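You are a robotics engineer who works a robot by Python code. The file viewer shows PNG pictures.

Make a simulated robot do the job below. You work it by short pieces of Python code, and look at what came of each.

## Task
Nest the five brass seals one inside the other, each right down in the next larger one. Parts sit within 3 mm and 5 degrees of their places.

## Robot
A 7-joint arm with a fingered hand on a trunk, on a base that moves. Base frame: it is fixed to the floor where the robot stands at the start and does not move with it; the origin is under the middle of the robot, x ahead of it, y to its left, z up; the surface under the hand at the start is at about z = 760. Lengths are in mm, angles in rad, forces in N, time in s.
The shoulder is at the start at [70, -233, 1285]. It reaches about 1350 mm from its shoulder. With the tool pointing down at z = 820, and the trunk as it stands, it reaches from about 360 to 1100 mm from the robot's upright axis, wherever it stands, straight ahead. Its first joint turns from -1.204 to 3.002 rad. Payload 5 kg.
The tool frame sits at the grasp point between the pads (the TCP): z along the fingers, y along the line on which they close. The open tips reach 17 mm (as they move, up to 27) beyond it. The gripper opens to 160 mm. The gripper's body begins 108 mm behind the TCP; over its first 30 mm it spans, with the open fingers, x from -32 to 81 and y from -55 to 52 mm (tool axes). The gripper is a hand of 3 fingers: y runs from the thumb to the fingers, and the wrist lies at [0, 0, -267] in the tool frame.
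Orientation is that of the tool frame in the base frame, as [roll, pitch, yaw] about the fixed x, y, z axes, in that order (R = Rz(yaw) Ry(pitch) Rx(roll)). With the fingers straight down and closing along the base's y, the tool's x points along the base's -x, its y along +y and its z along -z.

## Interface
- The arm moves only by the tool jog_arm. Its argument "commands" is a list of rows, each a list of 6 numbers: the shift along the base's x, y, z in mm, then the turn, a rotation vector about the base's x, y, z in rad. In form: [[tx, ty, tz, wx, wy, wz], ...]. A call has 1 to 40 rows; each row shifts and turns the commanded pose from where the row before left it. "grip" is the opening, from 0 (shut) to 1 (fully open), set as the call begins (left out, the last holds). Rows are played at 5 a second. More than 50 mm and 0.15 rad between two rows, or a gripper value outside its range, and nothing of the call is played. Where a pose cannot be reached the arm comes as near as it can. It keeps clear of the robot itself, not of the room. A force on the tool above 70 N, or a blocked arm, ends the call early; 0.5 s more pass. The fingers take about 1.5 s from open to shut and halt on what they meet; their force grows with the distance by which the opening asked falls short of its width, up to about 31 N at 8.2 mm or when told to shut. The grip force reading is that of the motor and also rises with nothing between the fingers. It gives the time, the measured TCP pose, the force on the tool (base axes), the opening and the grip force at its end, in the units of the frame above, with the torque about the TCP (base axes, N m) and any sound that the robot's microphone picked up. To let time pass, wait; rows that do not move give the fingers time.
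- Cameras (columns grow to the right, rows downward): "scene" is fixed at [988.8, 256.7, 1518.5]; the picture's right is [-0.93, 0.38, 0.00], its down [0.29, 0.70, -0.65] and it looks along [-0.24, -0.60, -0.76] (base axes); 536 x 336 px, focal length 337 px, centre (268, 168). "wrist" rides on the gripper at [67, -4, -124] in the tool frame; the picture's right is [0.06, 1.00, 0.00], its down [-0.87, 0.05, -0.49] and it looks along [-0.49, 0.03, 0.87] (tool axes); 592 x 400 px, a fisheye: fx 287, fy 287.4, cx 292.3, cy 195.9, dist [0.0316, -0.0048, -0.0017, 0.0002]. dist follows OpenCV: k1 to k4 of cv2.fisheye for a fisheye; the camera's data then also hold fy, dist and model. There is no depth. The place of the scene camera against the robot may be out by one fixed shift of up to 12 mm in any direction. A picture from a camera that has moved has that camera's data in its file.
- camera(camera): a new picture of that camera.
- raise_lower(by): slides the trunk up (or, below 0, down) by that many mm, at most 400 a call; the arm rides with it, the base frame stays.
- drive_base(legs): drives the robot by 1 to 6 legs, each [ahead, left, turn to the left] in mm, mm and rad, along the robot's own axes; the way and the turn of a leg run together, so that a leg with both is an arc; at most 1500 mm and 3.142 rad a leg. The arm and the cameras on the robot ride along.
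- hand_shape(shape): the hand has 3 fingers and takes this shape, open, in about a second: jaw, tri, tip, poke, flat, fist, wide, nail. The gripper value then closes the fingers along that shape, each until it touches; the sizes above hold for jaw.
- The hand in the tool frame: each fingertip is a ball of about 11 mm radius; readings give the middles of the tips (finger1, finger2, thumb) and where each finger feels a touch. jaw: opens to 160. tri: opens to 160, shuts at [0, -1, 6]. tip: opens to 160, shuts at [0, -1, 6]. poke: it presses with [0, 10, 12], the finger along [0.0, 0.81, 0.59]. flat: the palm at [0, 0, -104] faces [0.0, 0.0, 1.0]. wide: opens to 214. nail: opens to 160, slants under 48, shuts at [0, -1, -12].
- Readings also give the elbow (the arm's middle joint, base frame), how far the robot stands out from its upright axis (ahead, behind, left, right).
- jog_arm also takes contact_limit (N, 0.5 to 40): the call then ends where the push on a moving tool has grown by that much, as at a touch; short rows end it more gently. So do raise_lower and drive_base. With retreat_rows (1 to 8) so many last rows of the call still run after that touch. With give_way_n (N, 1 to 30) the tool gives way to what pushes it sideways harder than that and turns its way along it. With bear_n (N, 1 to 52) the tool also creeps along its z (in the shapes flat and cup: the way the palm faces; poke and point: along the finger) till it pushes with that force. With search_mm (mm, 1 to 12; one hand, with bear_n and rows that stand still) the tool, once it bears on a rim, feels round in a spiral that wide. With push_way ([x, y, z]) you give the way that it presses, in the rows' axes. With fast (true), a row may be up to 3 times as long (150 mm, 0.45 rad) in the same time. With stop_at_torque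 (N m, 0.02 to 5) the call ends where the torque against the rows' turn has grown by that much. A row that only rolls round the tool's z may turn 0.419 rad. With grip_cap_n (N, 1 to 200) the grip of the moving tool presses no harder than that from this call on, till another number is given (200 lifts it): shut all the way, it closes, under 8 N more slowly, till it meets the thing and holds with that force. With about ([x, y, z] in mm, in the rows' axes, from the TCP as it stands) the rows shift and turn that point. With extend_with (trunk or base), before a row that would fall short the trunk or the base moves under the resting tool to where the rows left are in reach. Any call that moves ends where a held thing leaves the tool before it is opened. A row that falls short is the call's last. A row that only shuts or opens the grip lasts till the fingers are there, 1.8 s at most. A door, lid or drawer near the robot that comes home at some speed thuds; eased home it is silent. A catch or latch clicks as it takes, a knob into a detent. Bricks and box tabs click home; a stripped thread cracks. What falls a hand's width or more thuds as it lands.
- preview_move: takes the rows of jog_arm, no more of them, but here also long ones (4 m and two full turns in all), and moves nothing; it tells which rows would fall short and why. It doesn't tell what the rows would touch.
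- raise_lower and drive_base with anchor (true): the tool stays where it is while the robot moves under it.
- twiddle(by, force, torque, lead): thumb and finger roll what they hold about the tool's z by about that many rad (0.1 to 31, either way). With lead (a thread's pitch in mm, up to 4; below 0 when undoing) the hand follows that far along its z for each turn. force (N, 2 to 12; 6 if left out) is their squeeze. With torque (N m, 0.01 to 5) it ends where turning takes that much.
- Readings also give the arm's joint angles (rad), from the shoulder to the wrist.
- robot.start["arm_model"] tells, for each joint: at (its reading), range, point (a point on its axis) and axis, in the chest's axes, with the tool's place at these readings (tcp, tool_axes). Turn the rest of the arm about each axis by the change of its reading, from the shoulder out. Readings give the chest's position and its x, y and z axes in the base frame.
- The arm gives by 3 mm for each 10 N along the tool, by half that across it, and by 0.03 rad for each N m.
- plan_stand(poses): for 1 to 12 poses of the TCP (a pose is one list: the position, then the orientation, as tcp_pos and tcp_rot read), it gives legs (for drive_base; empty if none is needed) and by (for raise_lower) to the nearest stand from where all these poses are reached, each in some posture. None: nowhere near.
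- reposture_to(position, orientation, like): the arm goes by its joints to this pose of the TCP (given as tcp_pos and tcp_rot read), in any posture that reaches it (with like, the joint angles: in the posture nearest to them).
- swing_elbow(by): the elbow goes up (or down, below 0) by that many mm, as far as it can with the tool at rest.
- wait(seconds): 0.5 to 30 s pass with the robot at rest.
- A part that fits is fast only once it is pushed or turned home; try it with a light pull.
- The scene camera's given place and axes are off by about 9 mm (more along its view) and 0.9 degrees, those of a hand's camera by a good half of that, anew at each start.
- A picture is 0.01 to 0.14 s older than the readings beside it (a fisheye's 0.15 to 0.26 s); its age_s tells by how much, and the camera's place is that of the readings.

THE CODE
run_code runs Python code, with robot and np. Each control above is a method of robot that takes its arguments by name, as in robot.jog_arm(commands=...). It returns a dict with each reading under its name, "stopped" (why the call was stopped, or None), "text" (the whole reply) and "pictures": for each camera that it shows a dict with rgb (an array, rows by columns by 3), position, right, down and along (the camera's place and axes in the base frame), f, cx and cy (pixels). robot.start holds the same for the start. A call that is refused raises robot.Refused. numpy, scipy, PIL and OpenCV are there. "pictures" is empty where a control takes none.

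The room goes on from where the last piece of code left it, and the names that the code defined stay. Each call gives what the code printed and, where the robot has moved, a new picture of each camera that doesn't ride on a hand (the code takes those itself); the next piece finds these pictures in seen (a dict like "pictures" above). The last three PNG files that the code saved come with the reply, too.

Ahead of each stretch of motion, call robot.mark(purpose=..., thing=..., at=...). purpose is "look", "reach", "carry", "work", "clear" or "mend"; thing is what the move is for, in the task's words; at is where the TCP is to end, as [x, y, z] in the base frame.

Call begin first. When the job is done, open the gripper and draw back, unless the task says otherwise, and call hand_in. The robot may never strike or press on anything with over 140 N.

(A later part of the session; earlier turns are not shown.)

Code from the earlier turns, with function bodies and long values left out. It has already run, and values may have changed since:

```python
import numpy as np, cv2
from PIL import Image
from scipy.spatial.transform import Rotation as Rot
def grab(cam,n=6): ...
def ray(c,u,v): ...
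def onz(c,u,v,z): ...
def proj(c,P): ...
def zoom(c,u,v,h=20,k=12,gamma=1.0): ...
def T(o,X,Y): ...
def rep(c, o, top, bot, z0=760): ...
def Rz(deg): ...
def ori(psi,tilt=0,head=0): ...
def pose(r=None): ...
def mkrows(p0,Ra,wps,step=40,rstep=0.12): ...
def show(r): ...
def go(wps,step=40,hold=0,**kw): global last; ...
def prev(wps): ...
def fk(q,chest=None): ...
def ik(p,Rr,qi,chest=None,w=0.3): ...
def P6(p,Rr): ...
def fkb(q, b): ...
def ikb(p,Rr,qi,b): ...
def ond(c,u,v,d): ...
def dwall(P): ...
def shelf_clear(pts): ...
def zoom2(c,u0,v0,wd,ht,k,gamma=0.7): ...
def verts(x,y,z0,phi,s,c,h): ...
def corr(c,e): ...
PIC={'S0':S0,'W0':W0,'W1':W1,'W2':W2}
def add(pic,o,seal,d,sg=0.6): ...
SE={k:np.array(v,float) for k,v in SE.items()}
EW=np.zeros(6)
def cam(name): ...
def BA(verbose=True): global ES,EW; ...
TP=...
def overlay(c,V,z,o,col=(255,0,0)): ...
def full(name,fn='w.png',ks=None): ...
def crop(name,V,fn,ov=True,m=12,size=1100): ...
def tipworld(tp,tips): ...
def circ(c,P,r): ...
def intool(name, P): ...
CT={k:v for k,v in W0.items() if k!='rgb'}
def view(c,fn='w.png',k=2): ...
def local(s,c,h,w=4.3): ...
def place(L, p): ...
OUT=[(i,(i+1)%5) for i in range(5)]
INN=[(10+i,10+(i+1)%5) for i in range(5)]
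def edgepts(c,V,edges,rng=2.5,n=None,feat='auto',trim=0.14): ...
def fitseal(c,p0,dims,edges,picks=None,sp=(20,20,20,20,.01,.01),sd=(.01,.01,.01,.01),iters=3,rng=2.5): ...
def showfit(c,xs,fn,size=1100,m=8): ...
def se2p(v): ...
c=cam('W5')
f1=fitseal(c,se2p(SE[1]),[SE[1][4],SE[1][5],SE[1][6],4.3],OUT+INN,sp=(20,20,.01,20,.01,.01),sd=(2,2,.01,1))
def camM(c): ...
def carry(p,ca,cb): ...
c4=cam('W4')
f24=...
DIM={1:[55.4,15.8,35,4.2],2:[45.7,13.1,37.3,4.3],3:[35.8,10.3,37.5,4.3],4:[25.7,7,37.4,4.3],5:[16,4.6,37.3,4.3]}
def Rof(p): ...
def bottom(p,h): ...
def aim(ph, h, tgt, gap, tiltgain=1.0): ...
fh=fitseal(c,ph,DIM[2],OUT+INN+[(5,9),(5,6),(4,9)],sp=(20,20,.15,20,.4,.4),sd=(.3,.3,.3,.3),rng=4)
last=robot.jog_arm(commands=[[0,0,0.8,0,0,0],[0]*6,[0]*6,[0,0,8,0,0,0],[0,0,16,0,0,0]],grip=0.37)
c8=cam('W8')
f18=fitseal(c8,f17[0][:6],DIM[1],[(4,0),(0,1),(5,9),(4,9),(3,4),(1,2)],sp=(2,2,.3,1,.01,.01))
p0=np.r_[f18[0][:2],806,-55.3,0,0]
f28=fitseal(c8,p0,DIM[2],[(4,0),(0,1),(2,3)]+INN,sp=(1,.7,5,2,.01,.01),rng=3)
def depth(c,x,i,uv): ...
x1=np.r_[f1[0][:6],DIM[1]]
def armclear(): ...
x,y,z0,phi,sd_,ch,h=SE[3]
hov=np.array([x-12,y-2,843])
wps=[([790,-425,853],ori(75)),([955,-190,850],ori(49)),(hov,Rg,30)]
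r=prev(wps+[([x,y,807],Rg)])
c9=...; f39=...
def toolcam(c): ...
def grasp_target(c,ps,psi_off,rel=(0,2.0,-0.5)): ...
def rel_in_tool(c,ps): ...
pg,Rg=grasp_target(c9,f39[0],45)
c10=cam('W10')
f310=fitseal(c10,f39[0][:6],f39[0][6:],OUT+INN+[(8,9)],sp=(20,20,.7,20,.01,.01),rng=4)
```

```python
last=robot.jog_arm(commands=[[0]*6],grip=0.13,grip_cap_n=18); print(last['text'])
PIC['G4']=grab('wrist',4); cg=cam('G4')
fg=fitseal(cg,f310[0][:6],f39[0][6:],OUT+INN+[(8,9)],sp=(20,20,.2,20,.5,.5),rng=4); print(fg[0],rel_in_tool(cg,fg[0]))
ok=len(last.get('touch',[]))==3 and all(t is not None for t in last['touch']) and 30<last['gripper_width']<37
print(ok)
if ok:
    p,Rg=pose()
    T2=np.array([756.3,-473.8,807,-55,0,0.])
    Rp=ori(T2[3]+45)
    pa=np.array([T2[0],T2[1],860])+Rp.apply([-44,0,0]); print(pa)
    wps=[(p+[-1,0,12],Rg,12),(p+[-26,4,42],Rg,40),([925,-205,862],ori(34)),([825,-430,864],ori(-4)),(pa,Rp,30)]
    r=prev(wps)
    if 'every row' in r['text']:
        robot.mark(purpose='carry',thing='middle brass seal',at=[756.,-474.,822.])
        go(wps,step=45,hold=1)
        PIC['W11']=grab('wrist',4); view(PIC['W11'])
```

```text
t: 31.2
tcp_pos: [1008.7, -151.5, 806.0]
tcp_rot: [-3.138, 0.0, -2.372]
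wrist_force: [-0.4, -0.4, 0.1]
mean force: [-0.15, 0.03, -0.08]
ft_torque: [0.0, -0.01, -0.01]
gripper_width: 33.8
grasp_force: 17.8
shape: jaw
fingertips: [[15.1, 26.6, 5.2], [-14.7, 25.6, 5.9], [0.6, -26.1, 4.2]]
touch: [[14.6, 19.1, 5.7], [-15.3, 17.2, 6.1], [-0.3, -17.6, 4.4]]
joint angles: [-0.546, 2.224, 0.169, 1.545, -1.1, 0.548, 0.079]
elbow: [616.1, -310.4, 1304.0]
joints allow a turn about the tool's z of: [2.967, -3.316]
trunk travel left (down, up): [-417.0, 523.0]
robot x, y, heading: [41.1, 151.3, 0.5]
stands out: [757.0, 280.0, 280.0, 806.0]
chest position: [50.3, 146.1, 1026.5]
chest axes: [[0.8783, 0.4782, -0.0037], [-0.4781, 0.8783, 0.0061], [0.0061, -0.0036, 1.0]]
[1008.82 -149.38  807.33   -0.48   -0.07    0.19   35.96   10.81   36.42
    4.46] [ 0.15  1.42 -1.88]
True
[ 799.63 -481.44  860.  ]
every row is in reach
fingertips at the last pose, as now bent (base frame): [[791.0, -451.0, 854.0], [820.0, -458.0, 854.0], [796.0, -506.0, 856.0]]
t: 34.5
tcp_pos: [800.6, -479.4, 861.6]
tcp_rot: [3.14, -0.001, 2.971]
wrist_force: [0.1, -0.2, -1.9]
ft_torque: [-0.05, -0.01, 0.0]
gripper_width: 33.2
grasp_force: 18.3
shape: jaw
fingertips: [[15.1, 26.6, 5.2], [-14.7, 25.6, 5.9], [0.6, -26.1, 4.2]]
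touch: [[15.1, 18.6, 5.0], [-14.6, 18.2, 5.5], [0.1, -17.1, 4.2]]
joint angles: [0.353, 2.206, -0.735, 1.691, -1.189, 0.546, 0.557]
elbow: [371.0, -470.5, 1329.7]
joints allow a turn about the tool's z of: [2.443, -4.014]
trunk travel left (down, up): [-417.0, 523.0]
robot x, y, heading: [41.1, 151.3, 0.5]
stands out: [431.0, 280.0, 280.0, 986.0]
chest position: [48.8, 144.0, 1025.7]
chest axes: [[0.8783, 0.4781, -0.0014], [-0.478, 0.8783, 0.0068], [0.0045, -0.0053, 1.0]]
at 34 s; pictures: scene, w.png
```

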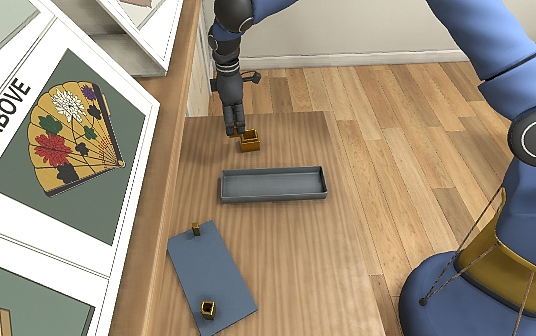

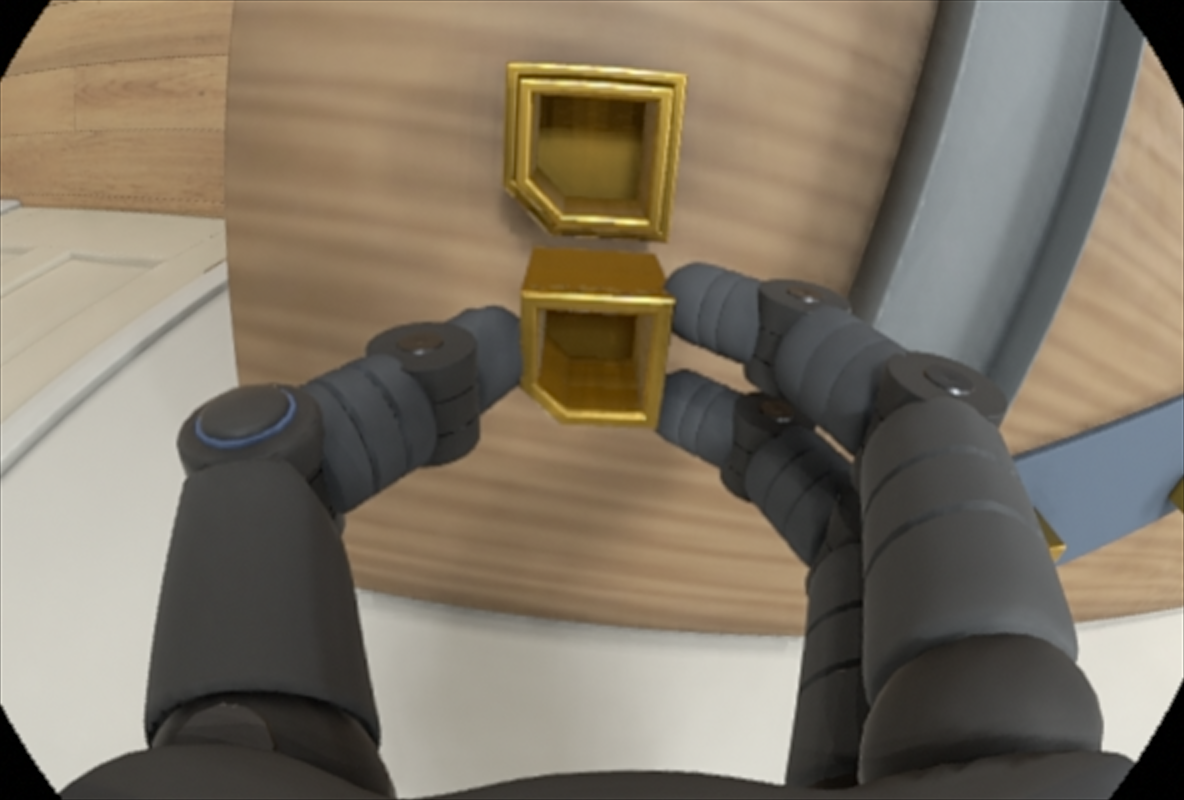

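```python
c11=cam('W11')
ph=carry(f310[0][:6],c10,c11); print(ph)
DIM[3]=[35.9,10.6,37.3,4.4]
fh=fitseal(c11,ph,DIM[3],OUT+INN+[(8,9),(3,8),(4,9)],sp=(20,20,.2,20,.5,.5),sd=(.2,.2,.3,.2),rng=4); print(fh[0],rel_in_tool(c11,fh[0]),bottom(fh[0],37.3))
ft=fitseal(c11,T2,DIM[2],OUT+INN,sp=(5,5,3,3,.01,.01),rng=3); print(ft[0])
fo=fitseal(c11,np.r_[ft[0][:2],799.8,-55,0,0],DIM[1],OUT,sp=(5,5,3,3,.01,.01),rng=2); print(fo[0])
showfit(c11,[fh],'t1.png'); showfit(c11,[ft,fo],'t2.png')
```

```text
[ 802.59 -477.78  860.5   -54.53    0.26    0.08]
[ 801.73 -478.24  860.46  -54.2    -0.28   -0.2    35.63   10.21   37.34
    4.55] [-0.15  1.71 -0.65] [ 801.87 -478.42  823.17]
[ 756.43 -473.33  808.07  -55.07    0.      0.     45.7    13.1    37.3
    4.3 ]
[ 758.26 -473.71  795.93  -55.26    0.     -0.     55.4    15.8    35.
    4.2 ]
t1.png (252, 115, 10)
t2.png (243, 22, 10)
at 34 s; pictures: t1.png, t2.png
```

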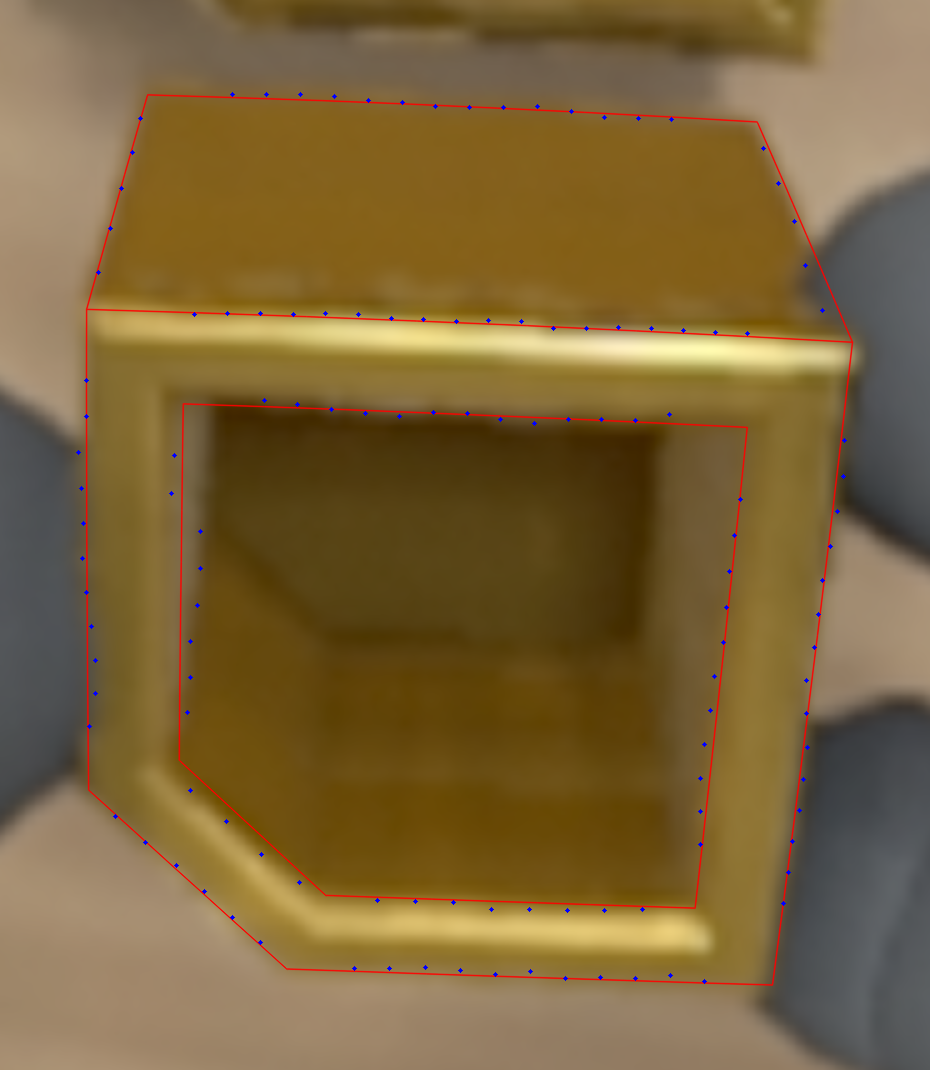

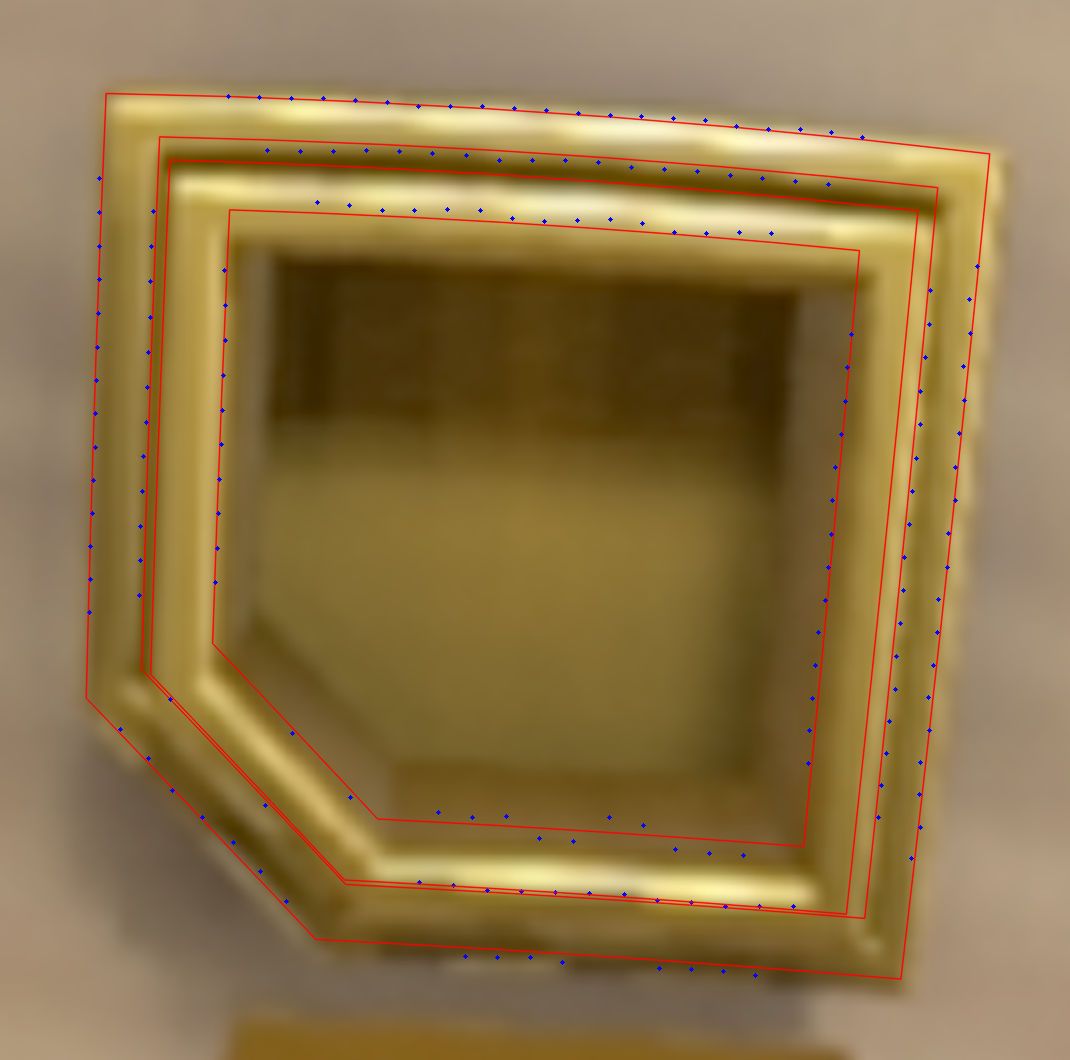

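```python
o=(243,22,10)
pk={14:(232,249),13:(875,289),12:(812,873),11:(388,851),10:(212,670),4:(163,163),3:(940,217)}
pk={i:np.array(T(o,*p)) for i,p in pk.items()}
ft=fitseal(c11,T2,DIM[2],[],picks=pk,sp=(5,5,1,3,.01,.01),sd=(.2,.3,.01,.2)); print(ft[0])
pk={4:(100,82),3:(1010,152),2:(908,995),1:(320,955),0:(85,715)}
pk={i:np.array(T(o,*p)) for i,p in pk.items()}
fo=fitseal(c11,np.r_[ft[0][:2],799.8,-55,0,0],DIM[1],[],picks=pk,sp=(5,5,1,3,.01,.01),sd=(.3,.3,.01,.01)); print(fo[0])
showfit(c11,[ft,fo],'t2.png')
```

```text
[ 758.46 -473.19  807.95  -55.02   -0.      0.     45.82   13.36   37.3
    4.27]
[ 758.29 -473.32  800.12  -55.31   -0.      0.     55.52   15.73   35.
    4.2 ]
t2.png (242, 22, 10)
at 34 s; pictures: t2.png
```

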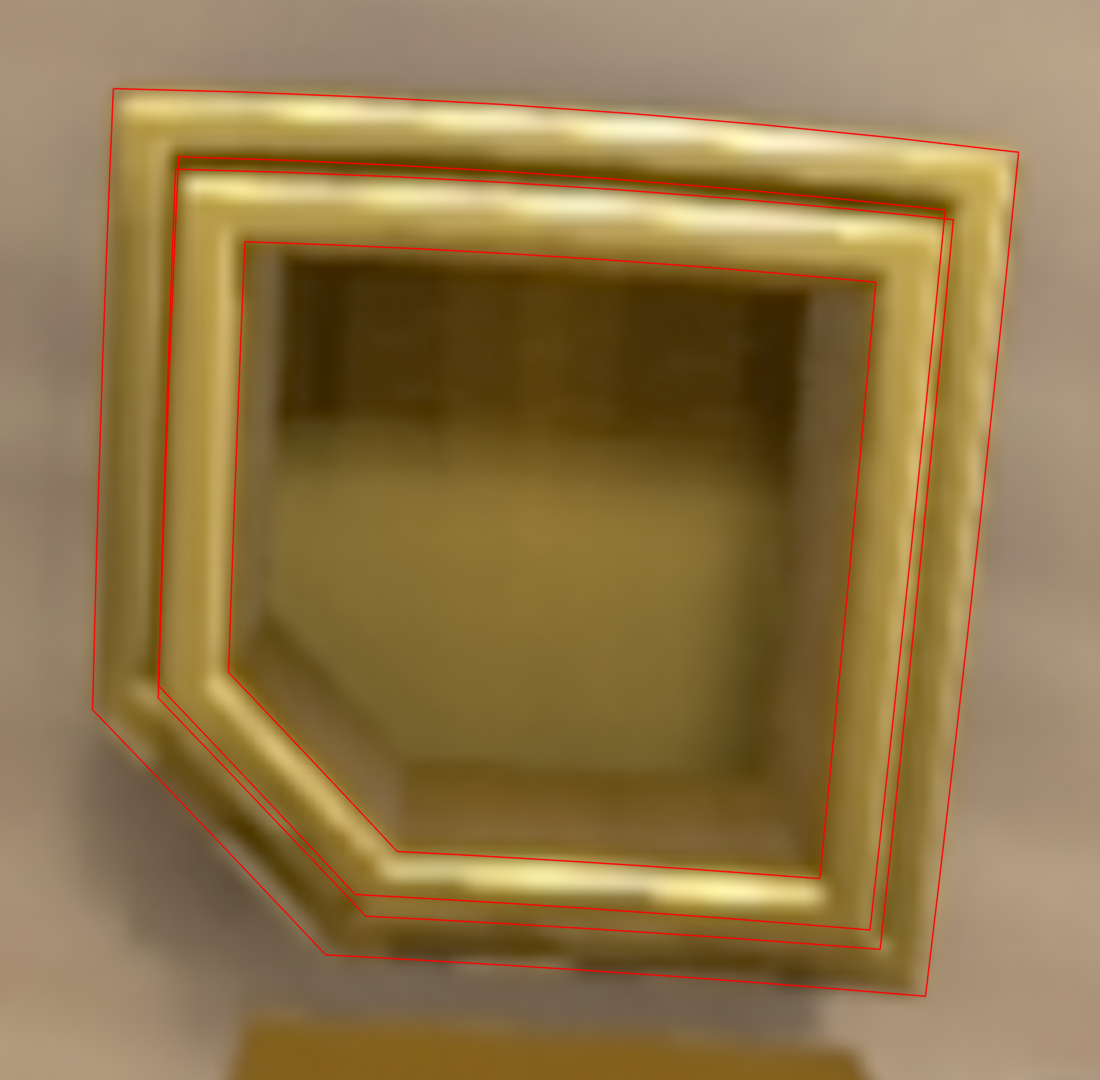

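```python
T2=ft[0][:6].copy(); T2[2]=807.5; T2[3]=-55.1
pt,Rt=aim(fh[0],37.3,T2,3.5,0.6); print(pt,Rt.as_euler('xyz'))
go([(pt+[3,-0.5,8],Rt,30),(pt,Rt,5)],hold=1)
PIC['W12']=grab('wrist',4); c12=cam('W12')
ph12=carry(fh[0][:6],c11,c12); print(ph12,bottom(ph12,37.3))
showfit(c12,[(np.r_[ph12,fh[0][6:]],[]),(np.r_[T2,ft[0][6:]],[]),(fo[0],[])],'t1.png')
z,o=zoom2(c12,235,85,130,90,11,0.7); Image.fromarray(z).save('t2.png')
```

```text
[ 757.26 -474.27  849.43] [ 3.14 -0.    2.96]
t: 35.6
tcp_pos: [755.4, -476.4, 848.2]
tcp_rot: [3.14, -0.004, 2.956]
wrist_force: [0.1, 0.5, -2.6]
ft_torque: [0.01, 0.02, 0.0]
gripper_width: 33.2
grasp_force: 18.1
shape: jaw
fingertips: [[15.1, 26.6, 5.2], [-14.7, 25.6, 5.9], [0.6, -26.1, 4.2]]
touch: [[15.7, 19.3, 5.9], [-15.5, 18.5, 5.1], [0.0, -16.9, 3.5]]
joint angles: [0.45, 2.239, -0.826, 1.798, -1.169, 0.513, 0.602]
elbow: [332.2, -478.6, 1330.8]
joints allow a turn about the tool's z of: [2.443, -3.84]
trunk travel left (down, up): [-417.0, 523.0]
robot x, y, heading: [41.1, 151.3, 0.5]
stands out: [396.0, 280.0, 280.0, 961.0]
chest position: [48.4, 143.9, 1025.7]
chest axes: [[0.8783, 0.4781, -0.001], [-0.4781, 0.8783, 0.0067], [0.0041, -0.0054, 1.0]]
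[ 757.58 -473.54  848.56  -54.98   -0.28   -0.02] [ 757.6  -473.72  811.26]
t1.png (244, 86, 8)
at 36 s; pictures: scene, t1.png, t2.png
```

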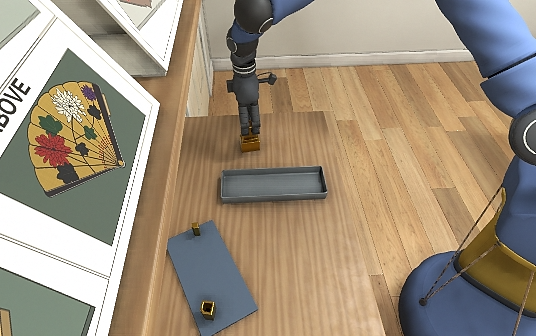

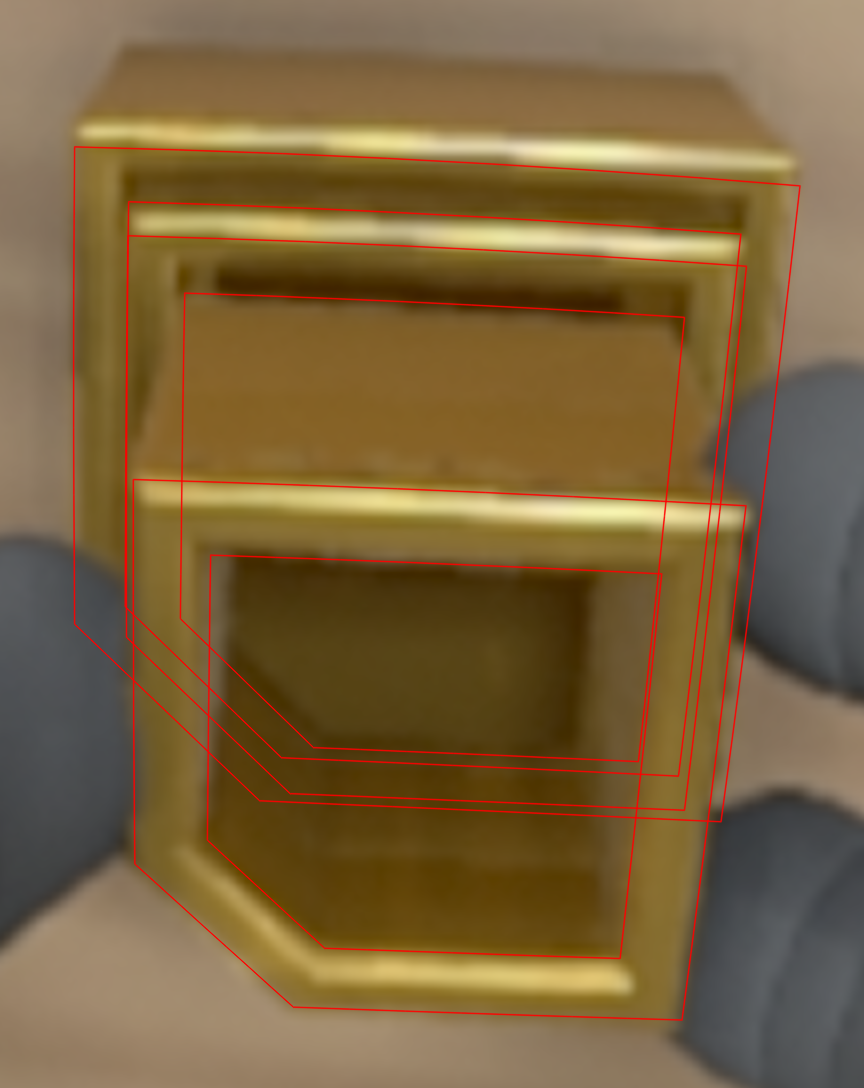

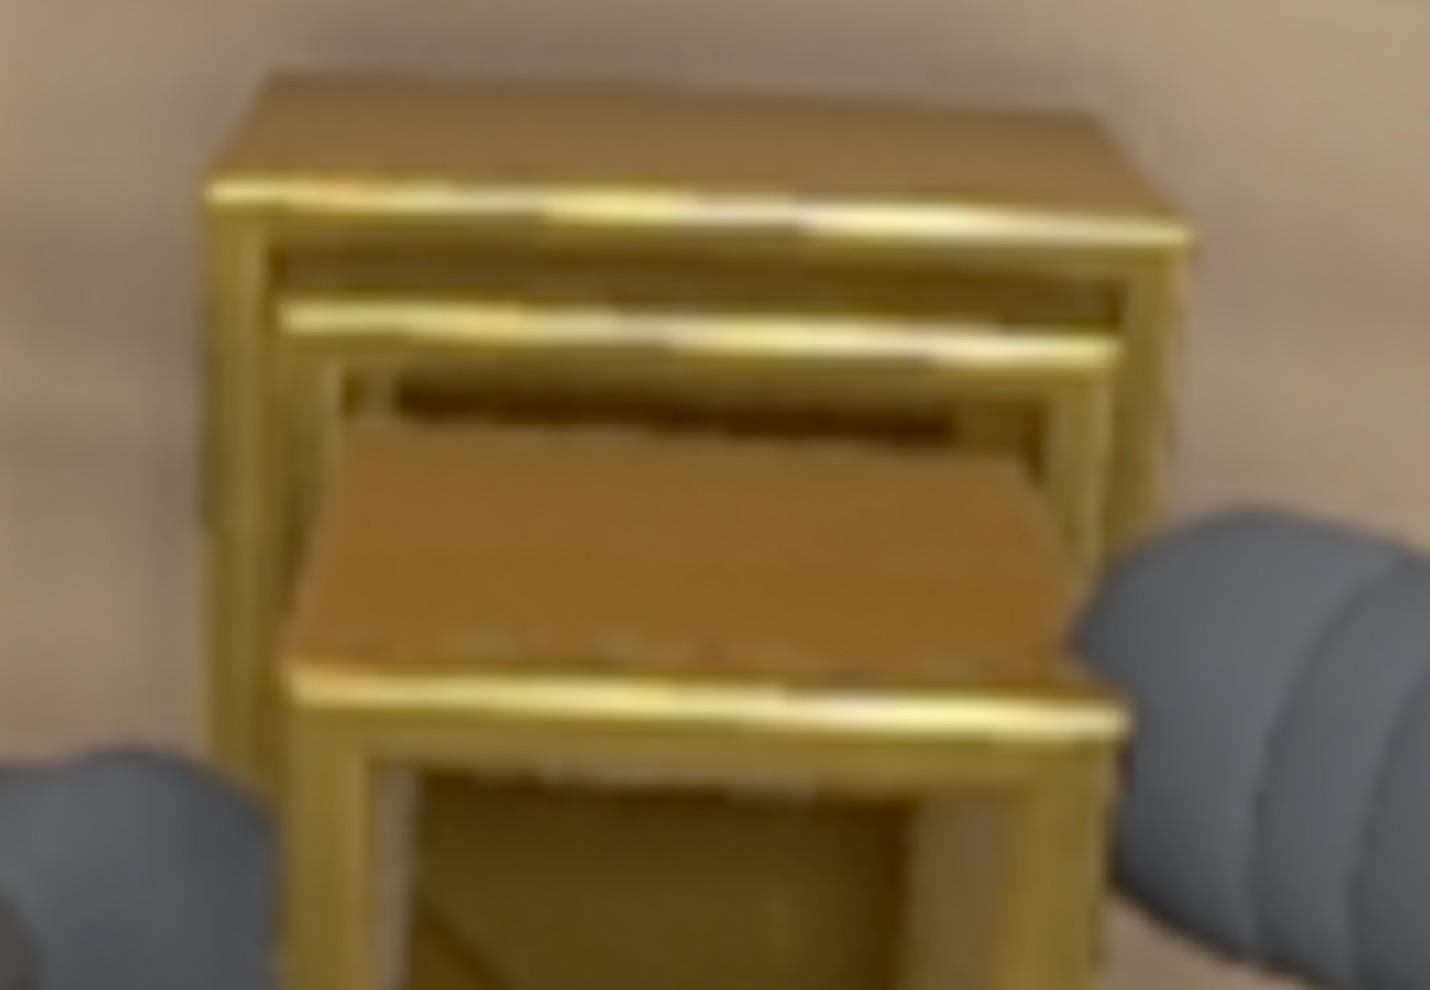

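```python
def pks(o,d): return {i:np.array(T(o,*p)) for i,p in d.items()}
o=(235,85,11)
ft2=fitseal(c12,T2,ft[0][6:],[],picks=pks(o,{4:(277,297),3:(1122,338),14:(342,372),13:(1050,408)}),sp=(5,5,1,1,.01,.01)); print(ft2[0])
fo2=fitseal(c12,fo[0][:6],fo[0][6:],[],picks=pks(o,{4:(203,178),3:(1197,225),9:(268,72),8:(1095,115)}),sp=(5,5,1,1,.01,.01)); print(fo2[0])
fh2=fitseal(c12,ph12,fh[0][6:],[],picks=pks(o,{9:(345,425),8:(1015,457),4:(285,662),3:(1135,700)}),sp=(1,1,.3,.5,.3,.3)); print(fh2[0],bottom(fh2[0],37.3))
for z in (806,807.5,809):
    print(z,(onz(c12,*T(o,342,372),z)+onz(c12,*T(o,1050,408),z))/2,np.linalg.norm(onz(c12,*T(o,342,372),z)-onz(c12,*T(o,1050,408),z)))
print((onz(c12,*T(o,345,425),811.3)+onz(c12,*T(o,1015,457),811.3))/2,np.linalg.norm(onz(c12,*T(o,345,425),811.3)-onz(c12,*T(o,1015,457),811.3)))
```

```text
[ 756.22 -472.94  807.77  -55.11   -0.      0.     45.82   13.36   37.3
    4.27]
[ 756.26 -473.12  798.88  -55.07   -0.      0.     55.52   15.73   35.
    4.2 ]
[ 757.23 -473.35  848.65  -55.15   -0.61    0.1    35.63   10.21   37.34
    4.55] [ 757.16 -473.75  811.35]
806 [ 738.26 -469.66  806.  ] 38.57585019063473
807.5 [ 737.87 -469.65  807.5 ] 38.23107259403344
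809 [ 737.48 -469.63  809.  ] 37.886294997432174
[ 739.57 -470.81  811.3 ] 35.537889161772846
at 36 s; pictures: none, as the robot has not moved
```

```python
rows=[[-0.9,0.9,-1,0,0,0],[0,0,-2,0,0,0],[0,0,-2.5,0,0,0]]+[[0,0,-4.,0,0,0]]*5+[[0,0,-2,0,0,0]]*2
last=robot.jog_arm(commands=rows,contact_limit=4); print(last['text'])
PIC['G5']=grab('wrist',4)
z,o=zoom2(PIC['G5'],220,85,160,140,8,0.7); Image.fromarray(z).save('t2.png')
```

```text
t: 38.2
tcp_pos: [755.2, -475.8, 823.0]
tcp_rot: [3.139, -0.004, 2.956]
wrist_force: [-0.2, -1.5, -0.1]
ft_torque: [0.04, -0.05, 0.03]
gripper_width: 33.2
grasp_force: 18.3
shape: jaw
fingertips: [[15.1, 26.6, 5.2], [-14.7, 25.6, 5.9], [0.6, -26.1, 4.2]]
touch: [[14.9, 19.0, 6.0], [-15.1, 19.1, 8.1], [0.5, -19.1, 4.0]]
joint angles: [0.464, 2.215, -0.855, 1.81, -1.145, 0.48, 0.618]
elbow: [336.1, -489.1, 1319.7]
joints allow a turn about the tool's z of: [2.443, -4.014]
trunk travel left (down, up): [-416.0, 524.0]
robot x, y, heading: [41.1, 151.3, 0.5]
stands out: [396.0, 280.0, 280.0, 960.0]
chest position: [48.2, 143.8, 1025.1]
chest axes: [[0.8783, 0.4781, -0.0009], [-0.4781, 0.8783, 0.0065], [0.0039, -0.0053, 1.0]]
stopped in row 10: the force on the tool changed by as much as was asked; the commanded pose now lies on the row's line, as far along as the tool got
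at 38 s; pictures: scene, t2.png
```

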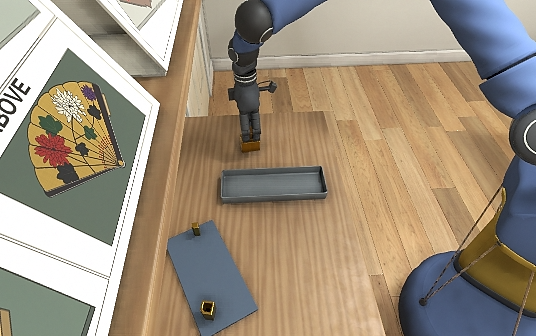

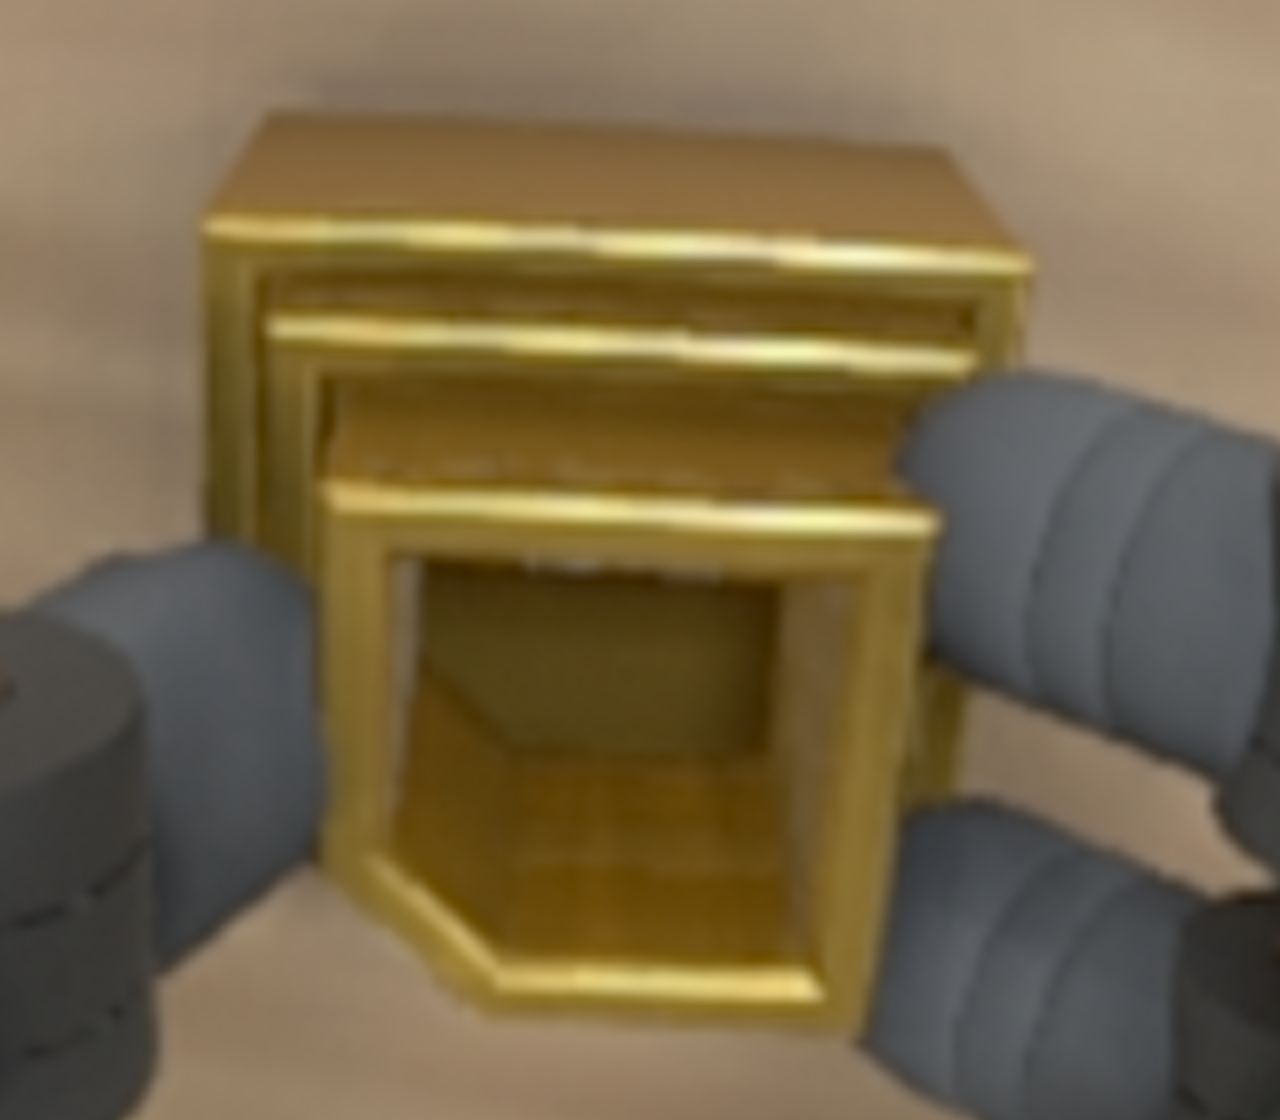

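```python
p,Ra=pose()
robot.mark(purpose='clear',thing='middle brass seal',at=(p+[0,0,25]).tolist())
last=robot.jog_arm(commands=[[0,0,0.8,0,0,0],[0]*6,[0]*6,[0,0,8,0,0,0],[0,0,16,0,0,0]],grip=0.30); print(last['text'])
PIC['W13']=grab('wrist',4); c13=cam('W13')
z,o=zoom2(PIC['W13'],220,80,160,140,8,0.7); Image.fromarray(z).save('t2.png')
```

```text
t: 40.5
tcp_pos: [755.6, -474.3, 847.8]
tcp_rot: [3.14, -0.004, 2.956]
wrist_force: [0.0, 0.8, 0.4]
ft_torque: [0.01, -0.02, -0.02]
gripper_width: 47.5
grasp_force: 0.0
shape: jaw
fingertips: [[15.0, 34.4, 6.4], [-14.7, 34.3, 5.7], [-0.1, -35.6, 5.4]]
joint angles: [0.454, 2.238, -0.826, 1.799, -1.169, 0.51, 0.604]
elbow: [334.4, -482.1, 1328.7]
joints allow a turn about the tool's z of: [2.443, -3.84]
trunk travel left (down, up): [-416.0, 524.0]
robot x, y, heading: [41.1, 151.3, 0.5]
stands out: [399.0, 280.0, 280.0, 964.0]
chest position: [48.1, 144.0, 1025.1]
chest axes: [[0.8783, 0.4781, -0.0009], [-0.4781, 0.8783, 0.0063], [0.0038, -0.0051, 1.0]]
at 41 s; pictures: scene, t2.png
```

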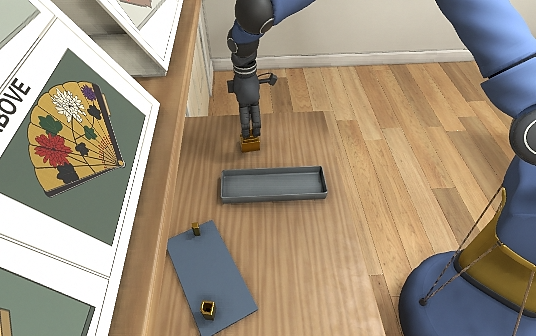

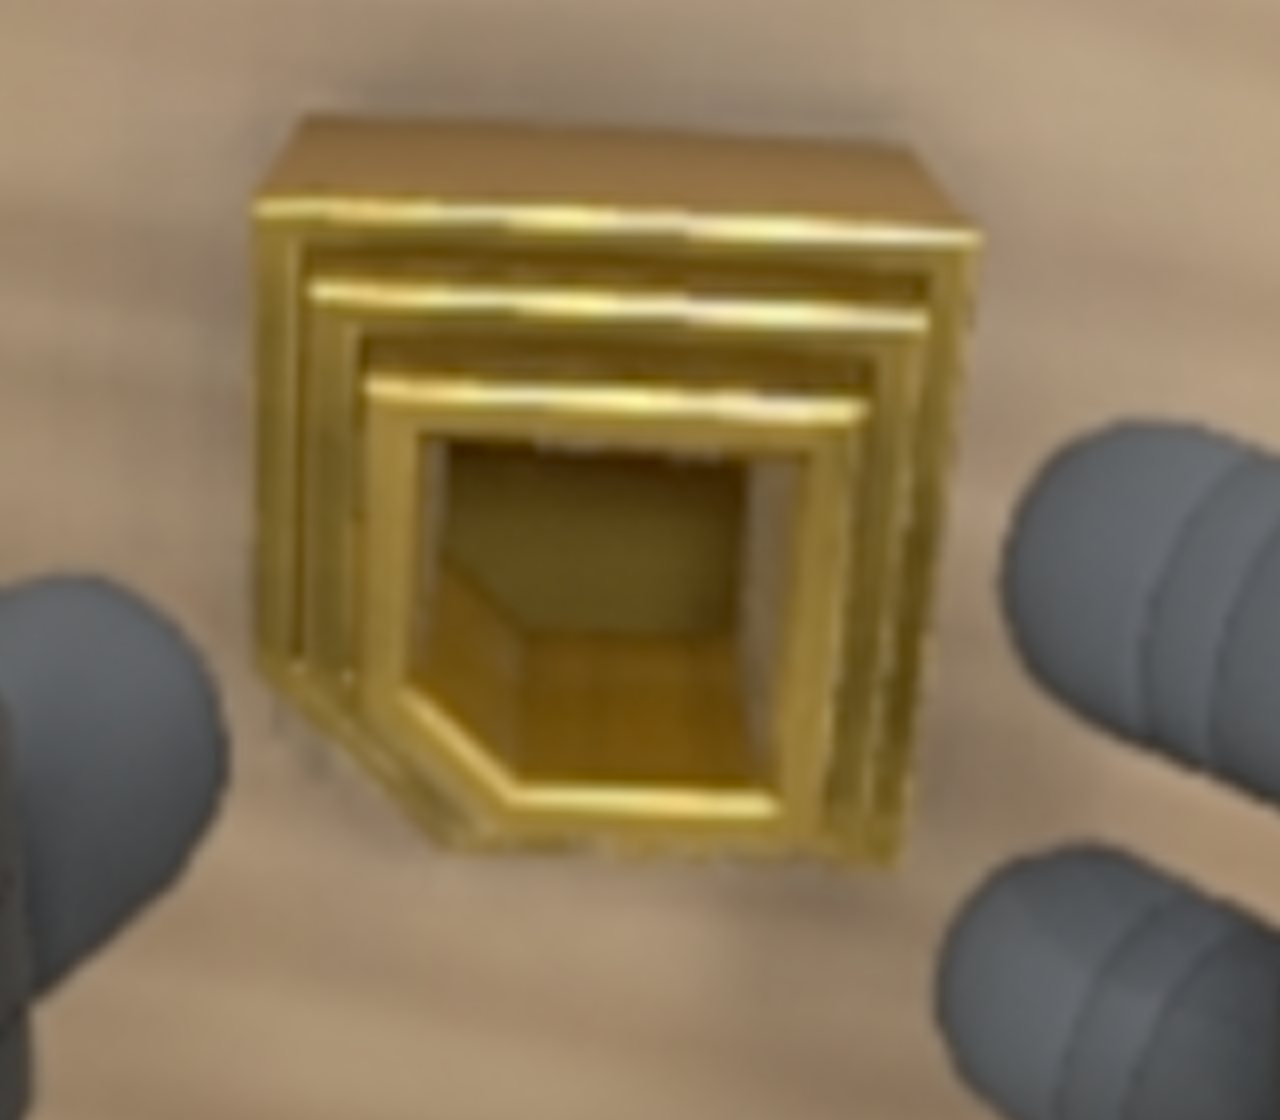

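```python
x,y,z0,phi,sd_,ch,h=SE[4]
Rg=ori(phi+45)
hov=np.array([x-8,y-3,842])
wps=[([785,-420,855],ori(-3)),([965,-75,850],ori(54)),(hov,Rg,30)]
r=prev(wps+[([x,y,807],Rg)])
if 'every row' in r['text']:
    robot.mark(purpose='reach',thing='second-smallest brass seal',at=[float(x),float(y),807.])
    go(wps,step=46,grip=0.27,hold=1); armclear()
    PIC['W14']=grab('wrist',4)
    c14=cam('W14')
    f414=fitseal(c14,se2p(SE[4]),DIM[4],OUT+INN+[(8,9)],sp=(20,20,.01,20,.01,.01),sd=(1,1,1,.5),rng=4); print(f414[0]); showfit(c14,[f414],'t1.png')
    full('W14',ks=[4,5])
```

```text
every row is in reach
fingertips at the last pose, as now bent (base frame): [[972.0, -14.0, 800.0], [986.0, 12.0, 800.0], [1040.0, -35.0, 801.0]]
t: 43.9
tcp_pos: [1000.1, -20.2, 841.4]
tcp_rot: [3.141, -0.002, -2.083]
wrist_force: [0.1, 0.3, 0.1]
ft_torque: [0.02, 0.02, 0.01]
gripper_width: 43.8
grasp_force: 0.1
shape: jaw
fingertips: [[14.5, 32.6, 6.7], [-14.3, 32.5, 7.8], [-0.1, -33.1, 4.7]]
joint angles: [-0.592, 2.403, 0.22, 1.602, -0.988, 0.641, 0.021]
elbow: [631.1, -222.9, 1354.1]
joints allow a turn about the tool's z of: [3.142, -3.142]
trunk travel left (down, up): [-416.0, 524.0]
robot x, y, heading: [41.1, 151.3, 0.5]
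stands out: [820.0, 280.0, 280.0, 704.0]
chest position: [50.5, 147.8, 1024.8]
chest axes: [[0.8783, 0.4781, -0.0037], [-0.4781, 0.8783, 0.0053], [0.0058, -0.0029, 1.0]]
shelf clearance of link axes 105 [ 628. -219. 1354.] [ 945.   13. 1189.]
[1008.23  -16.41  806.75   17.44   -0.      0.     25.98    7.65   37.36
    4.24]
t1.png (254, 117, 14)
at 44 s; pictures: scene, t1.png, w.png
```

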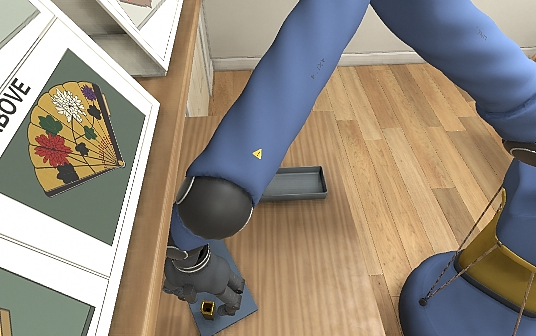

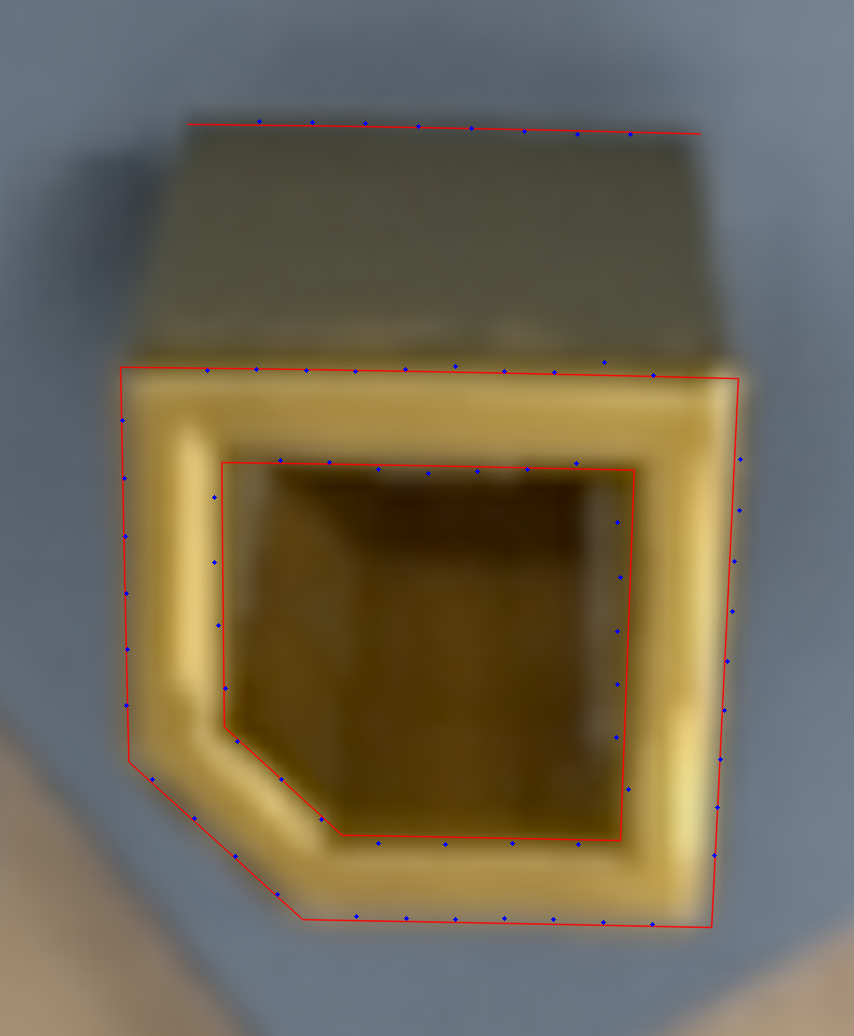

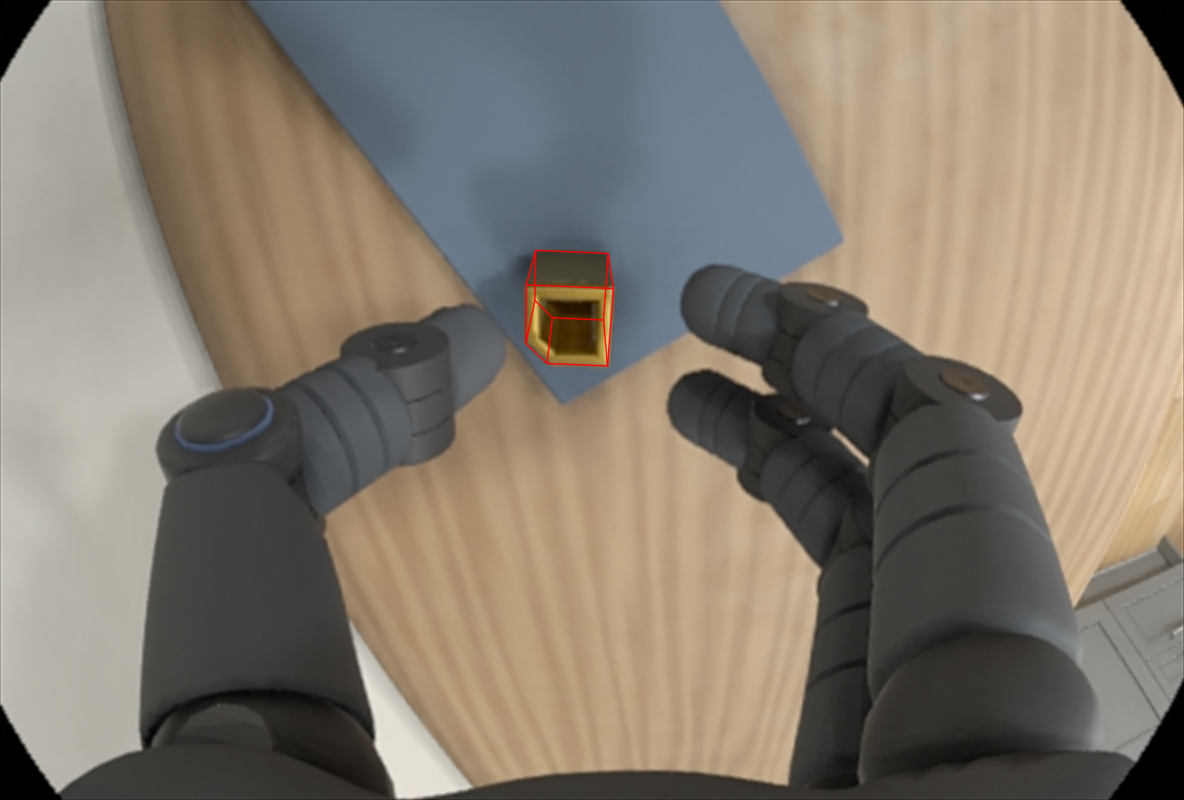

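```python
ct=corr(CT,EW)
def tool_on_z(u,v,z): return onz(ct,u,v,z)
print([tool_on_z(u/2,v/2,6.5) for u,v in [(680,305),(667,406)]], tool_on_z(507/2,346/2,4.5))
pg,Rg=grasp_target(c14,f414[0],45,(0,1.7,-0.5)); print(pg,Rg.as_euler('xyz'))
go([(pg+[-1,0,19],Rg,26),(pg,Rg,10)],grip=0.24,hold=1)
PIC['W15']=grab('wrist',4); c15=cam('W15')
f415=fitseal(c15,f414[0][:6],f414[0][6:],OUT+INN+[(8,9)],sp=(20,20,.7,20,.01,.01),rng=4); print(f415[0],rel_in_tool(c15,f415[0])); showfit(c15,[f415],'t1.png')
view(PIC['W15'])
```

```text
[array([13.45, 22.51,  6.5 ]), array([-15.84,  22.86,   6.5 ])] [  0.7  -20.06   4.5 ]
[1008.97  -18.07  806.47] [-3.14  0.   -2.05]
t: 45.0
tcp_pos: [1009.4, -18.7, 806.9]
tcp_rot: [3.139, 0.003, -2.052]
wrist_force: [0.1, 1.2, 0.8]
ft_torque: [0.02, 0.0, -0.02]
gripper_width: 37.6
grasp_force: 0.1
shape: jaw
fingertips: [[15.0, 29.1, 6.9], [-14.4, 28.8, 6.0], [0.1, -31.4, 5.0]]
joint angles: [-0.642, 2.393, 0.223, 1.593, -0.944, 0.609, 0.007]
elbow: [642.4, -224.3, 1337.0]
joints allow a turn about the tool's z of: [3.142, -3.142]
trunk travel left (down, up): [-416.0, 524.0]
robot x, y, heading: [41.1, 151.3, 0.5]
stands out: [828.0, 280.0, 280.0, 708.0]
chest position: [50.7, 147.9, 1024.8]
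chest axes: [[0.8783, 0.4782, -0.004], [-0.4781, 0.8783, 0.0052], [0.006, -0.0027, 1.0]]
[1007.3   -16.59  806.67   16.62   -0.      0.     25.98    7.65   37.36
    4.24] [-0.64  2.01 -0.91]
t1.png (262, 124, 12)
at 45 s; pictures: scene, t1.png, w.png
```

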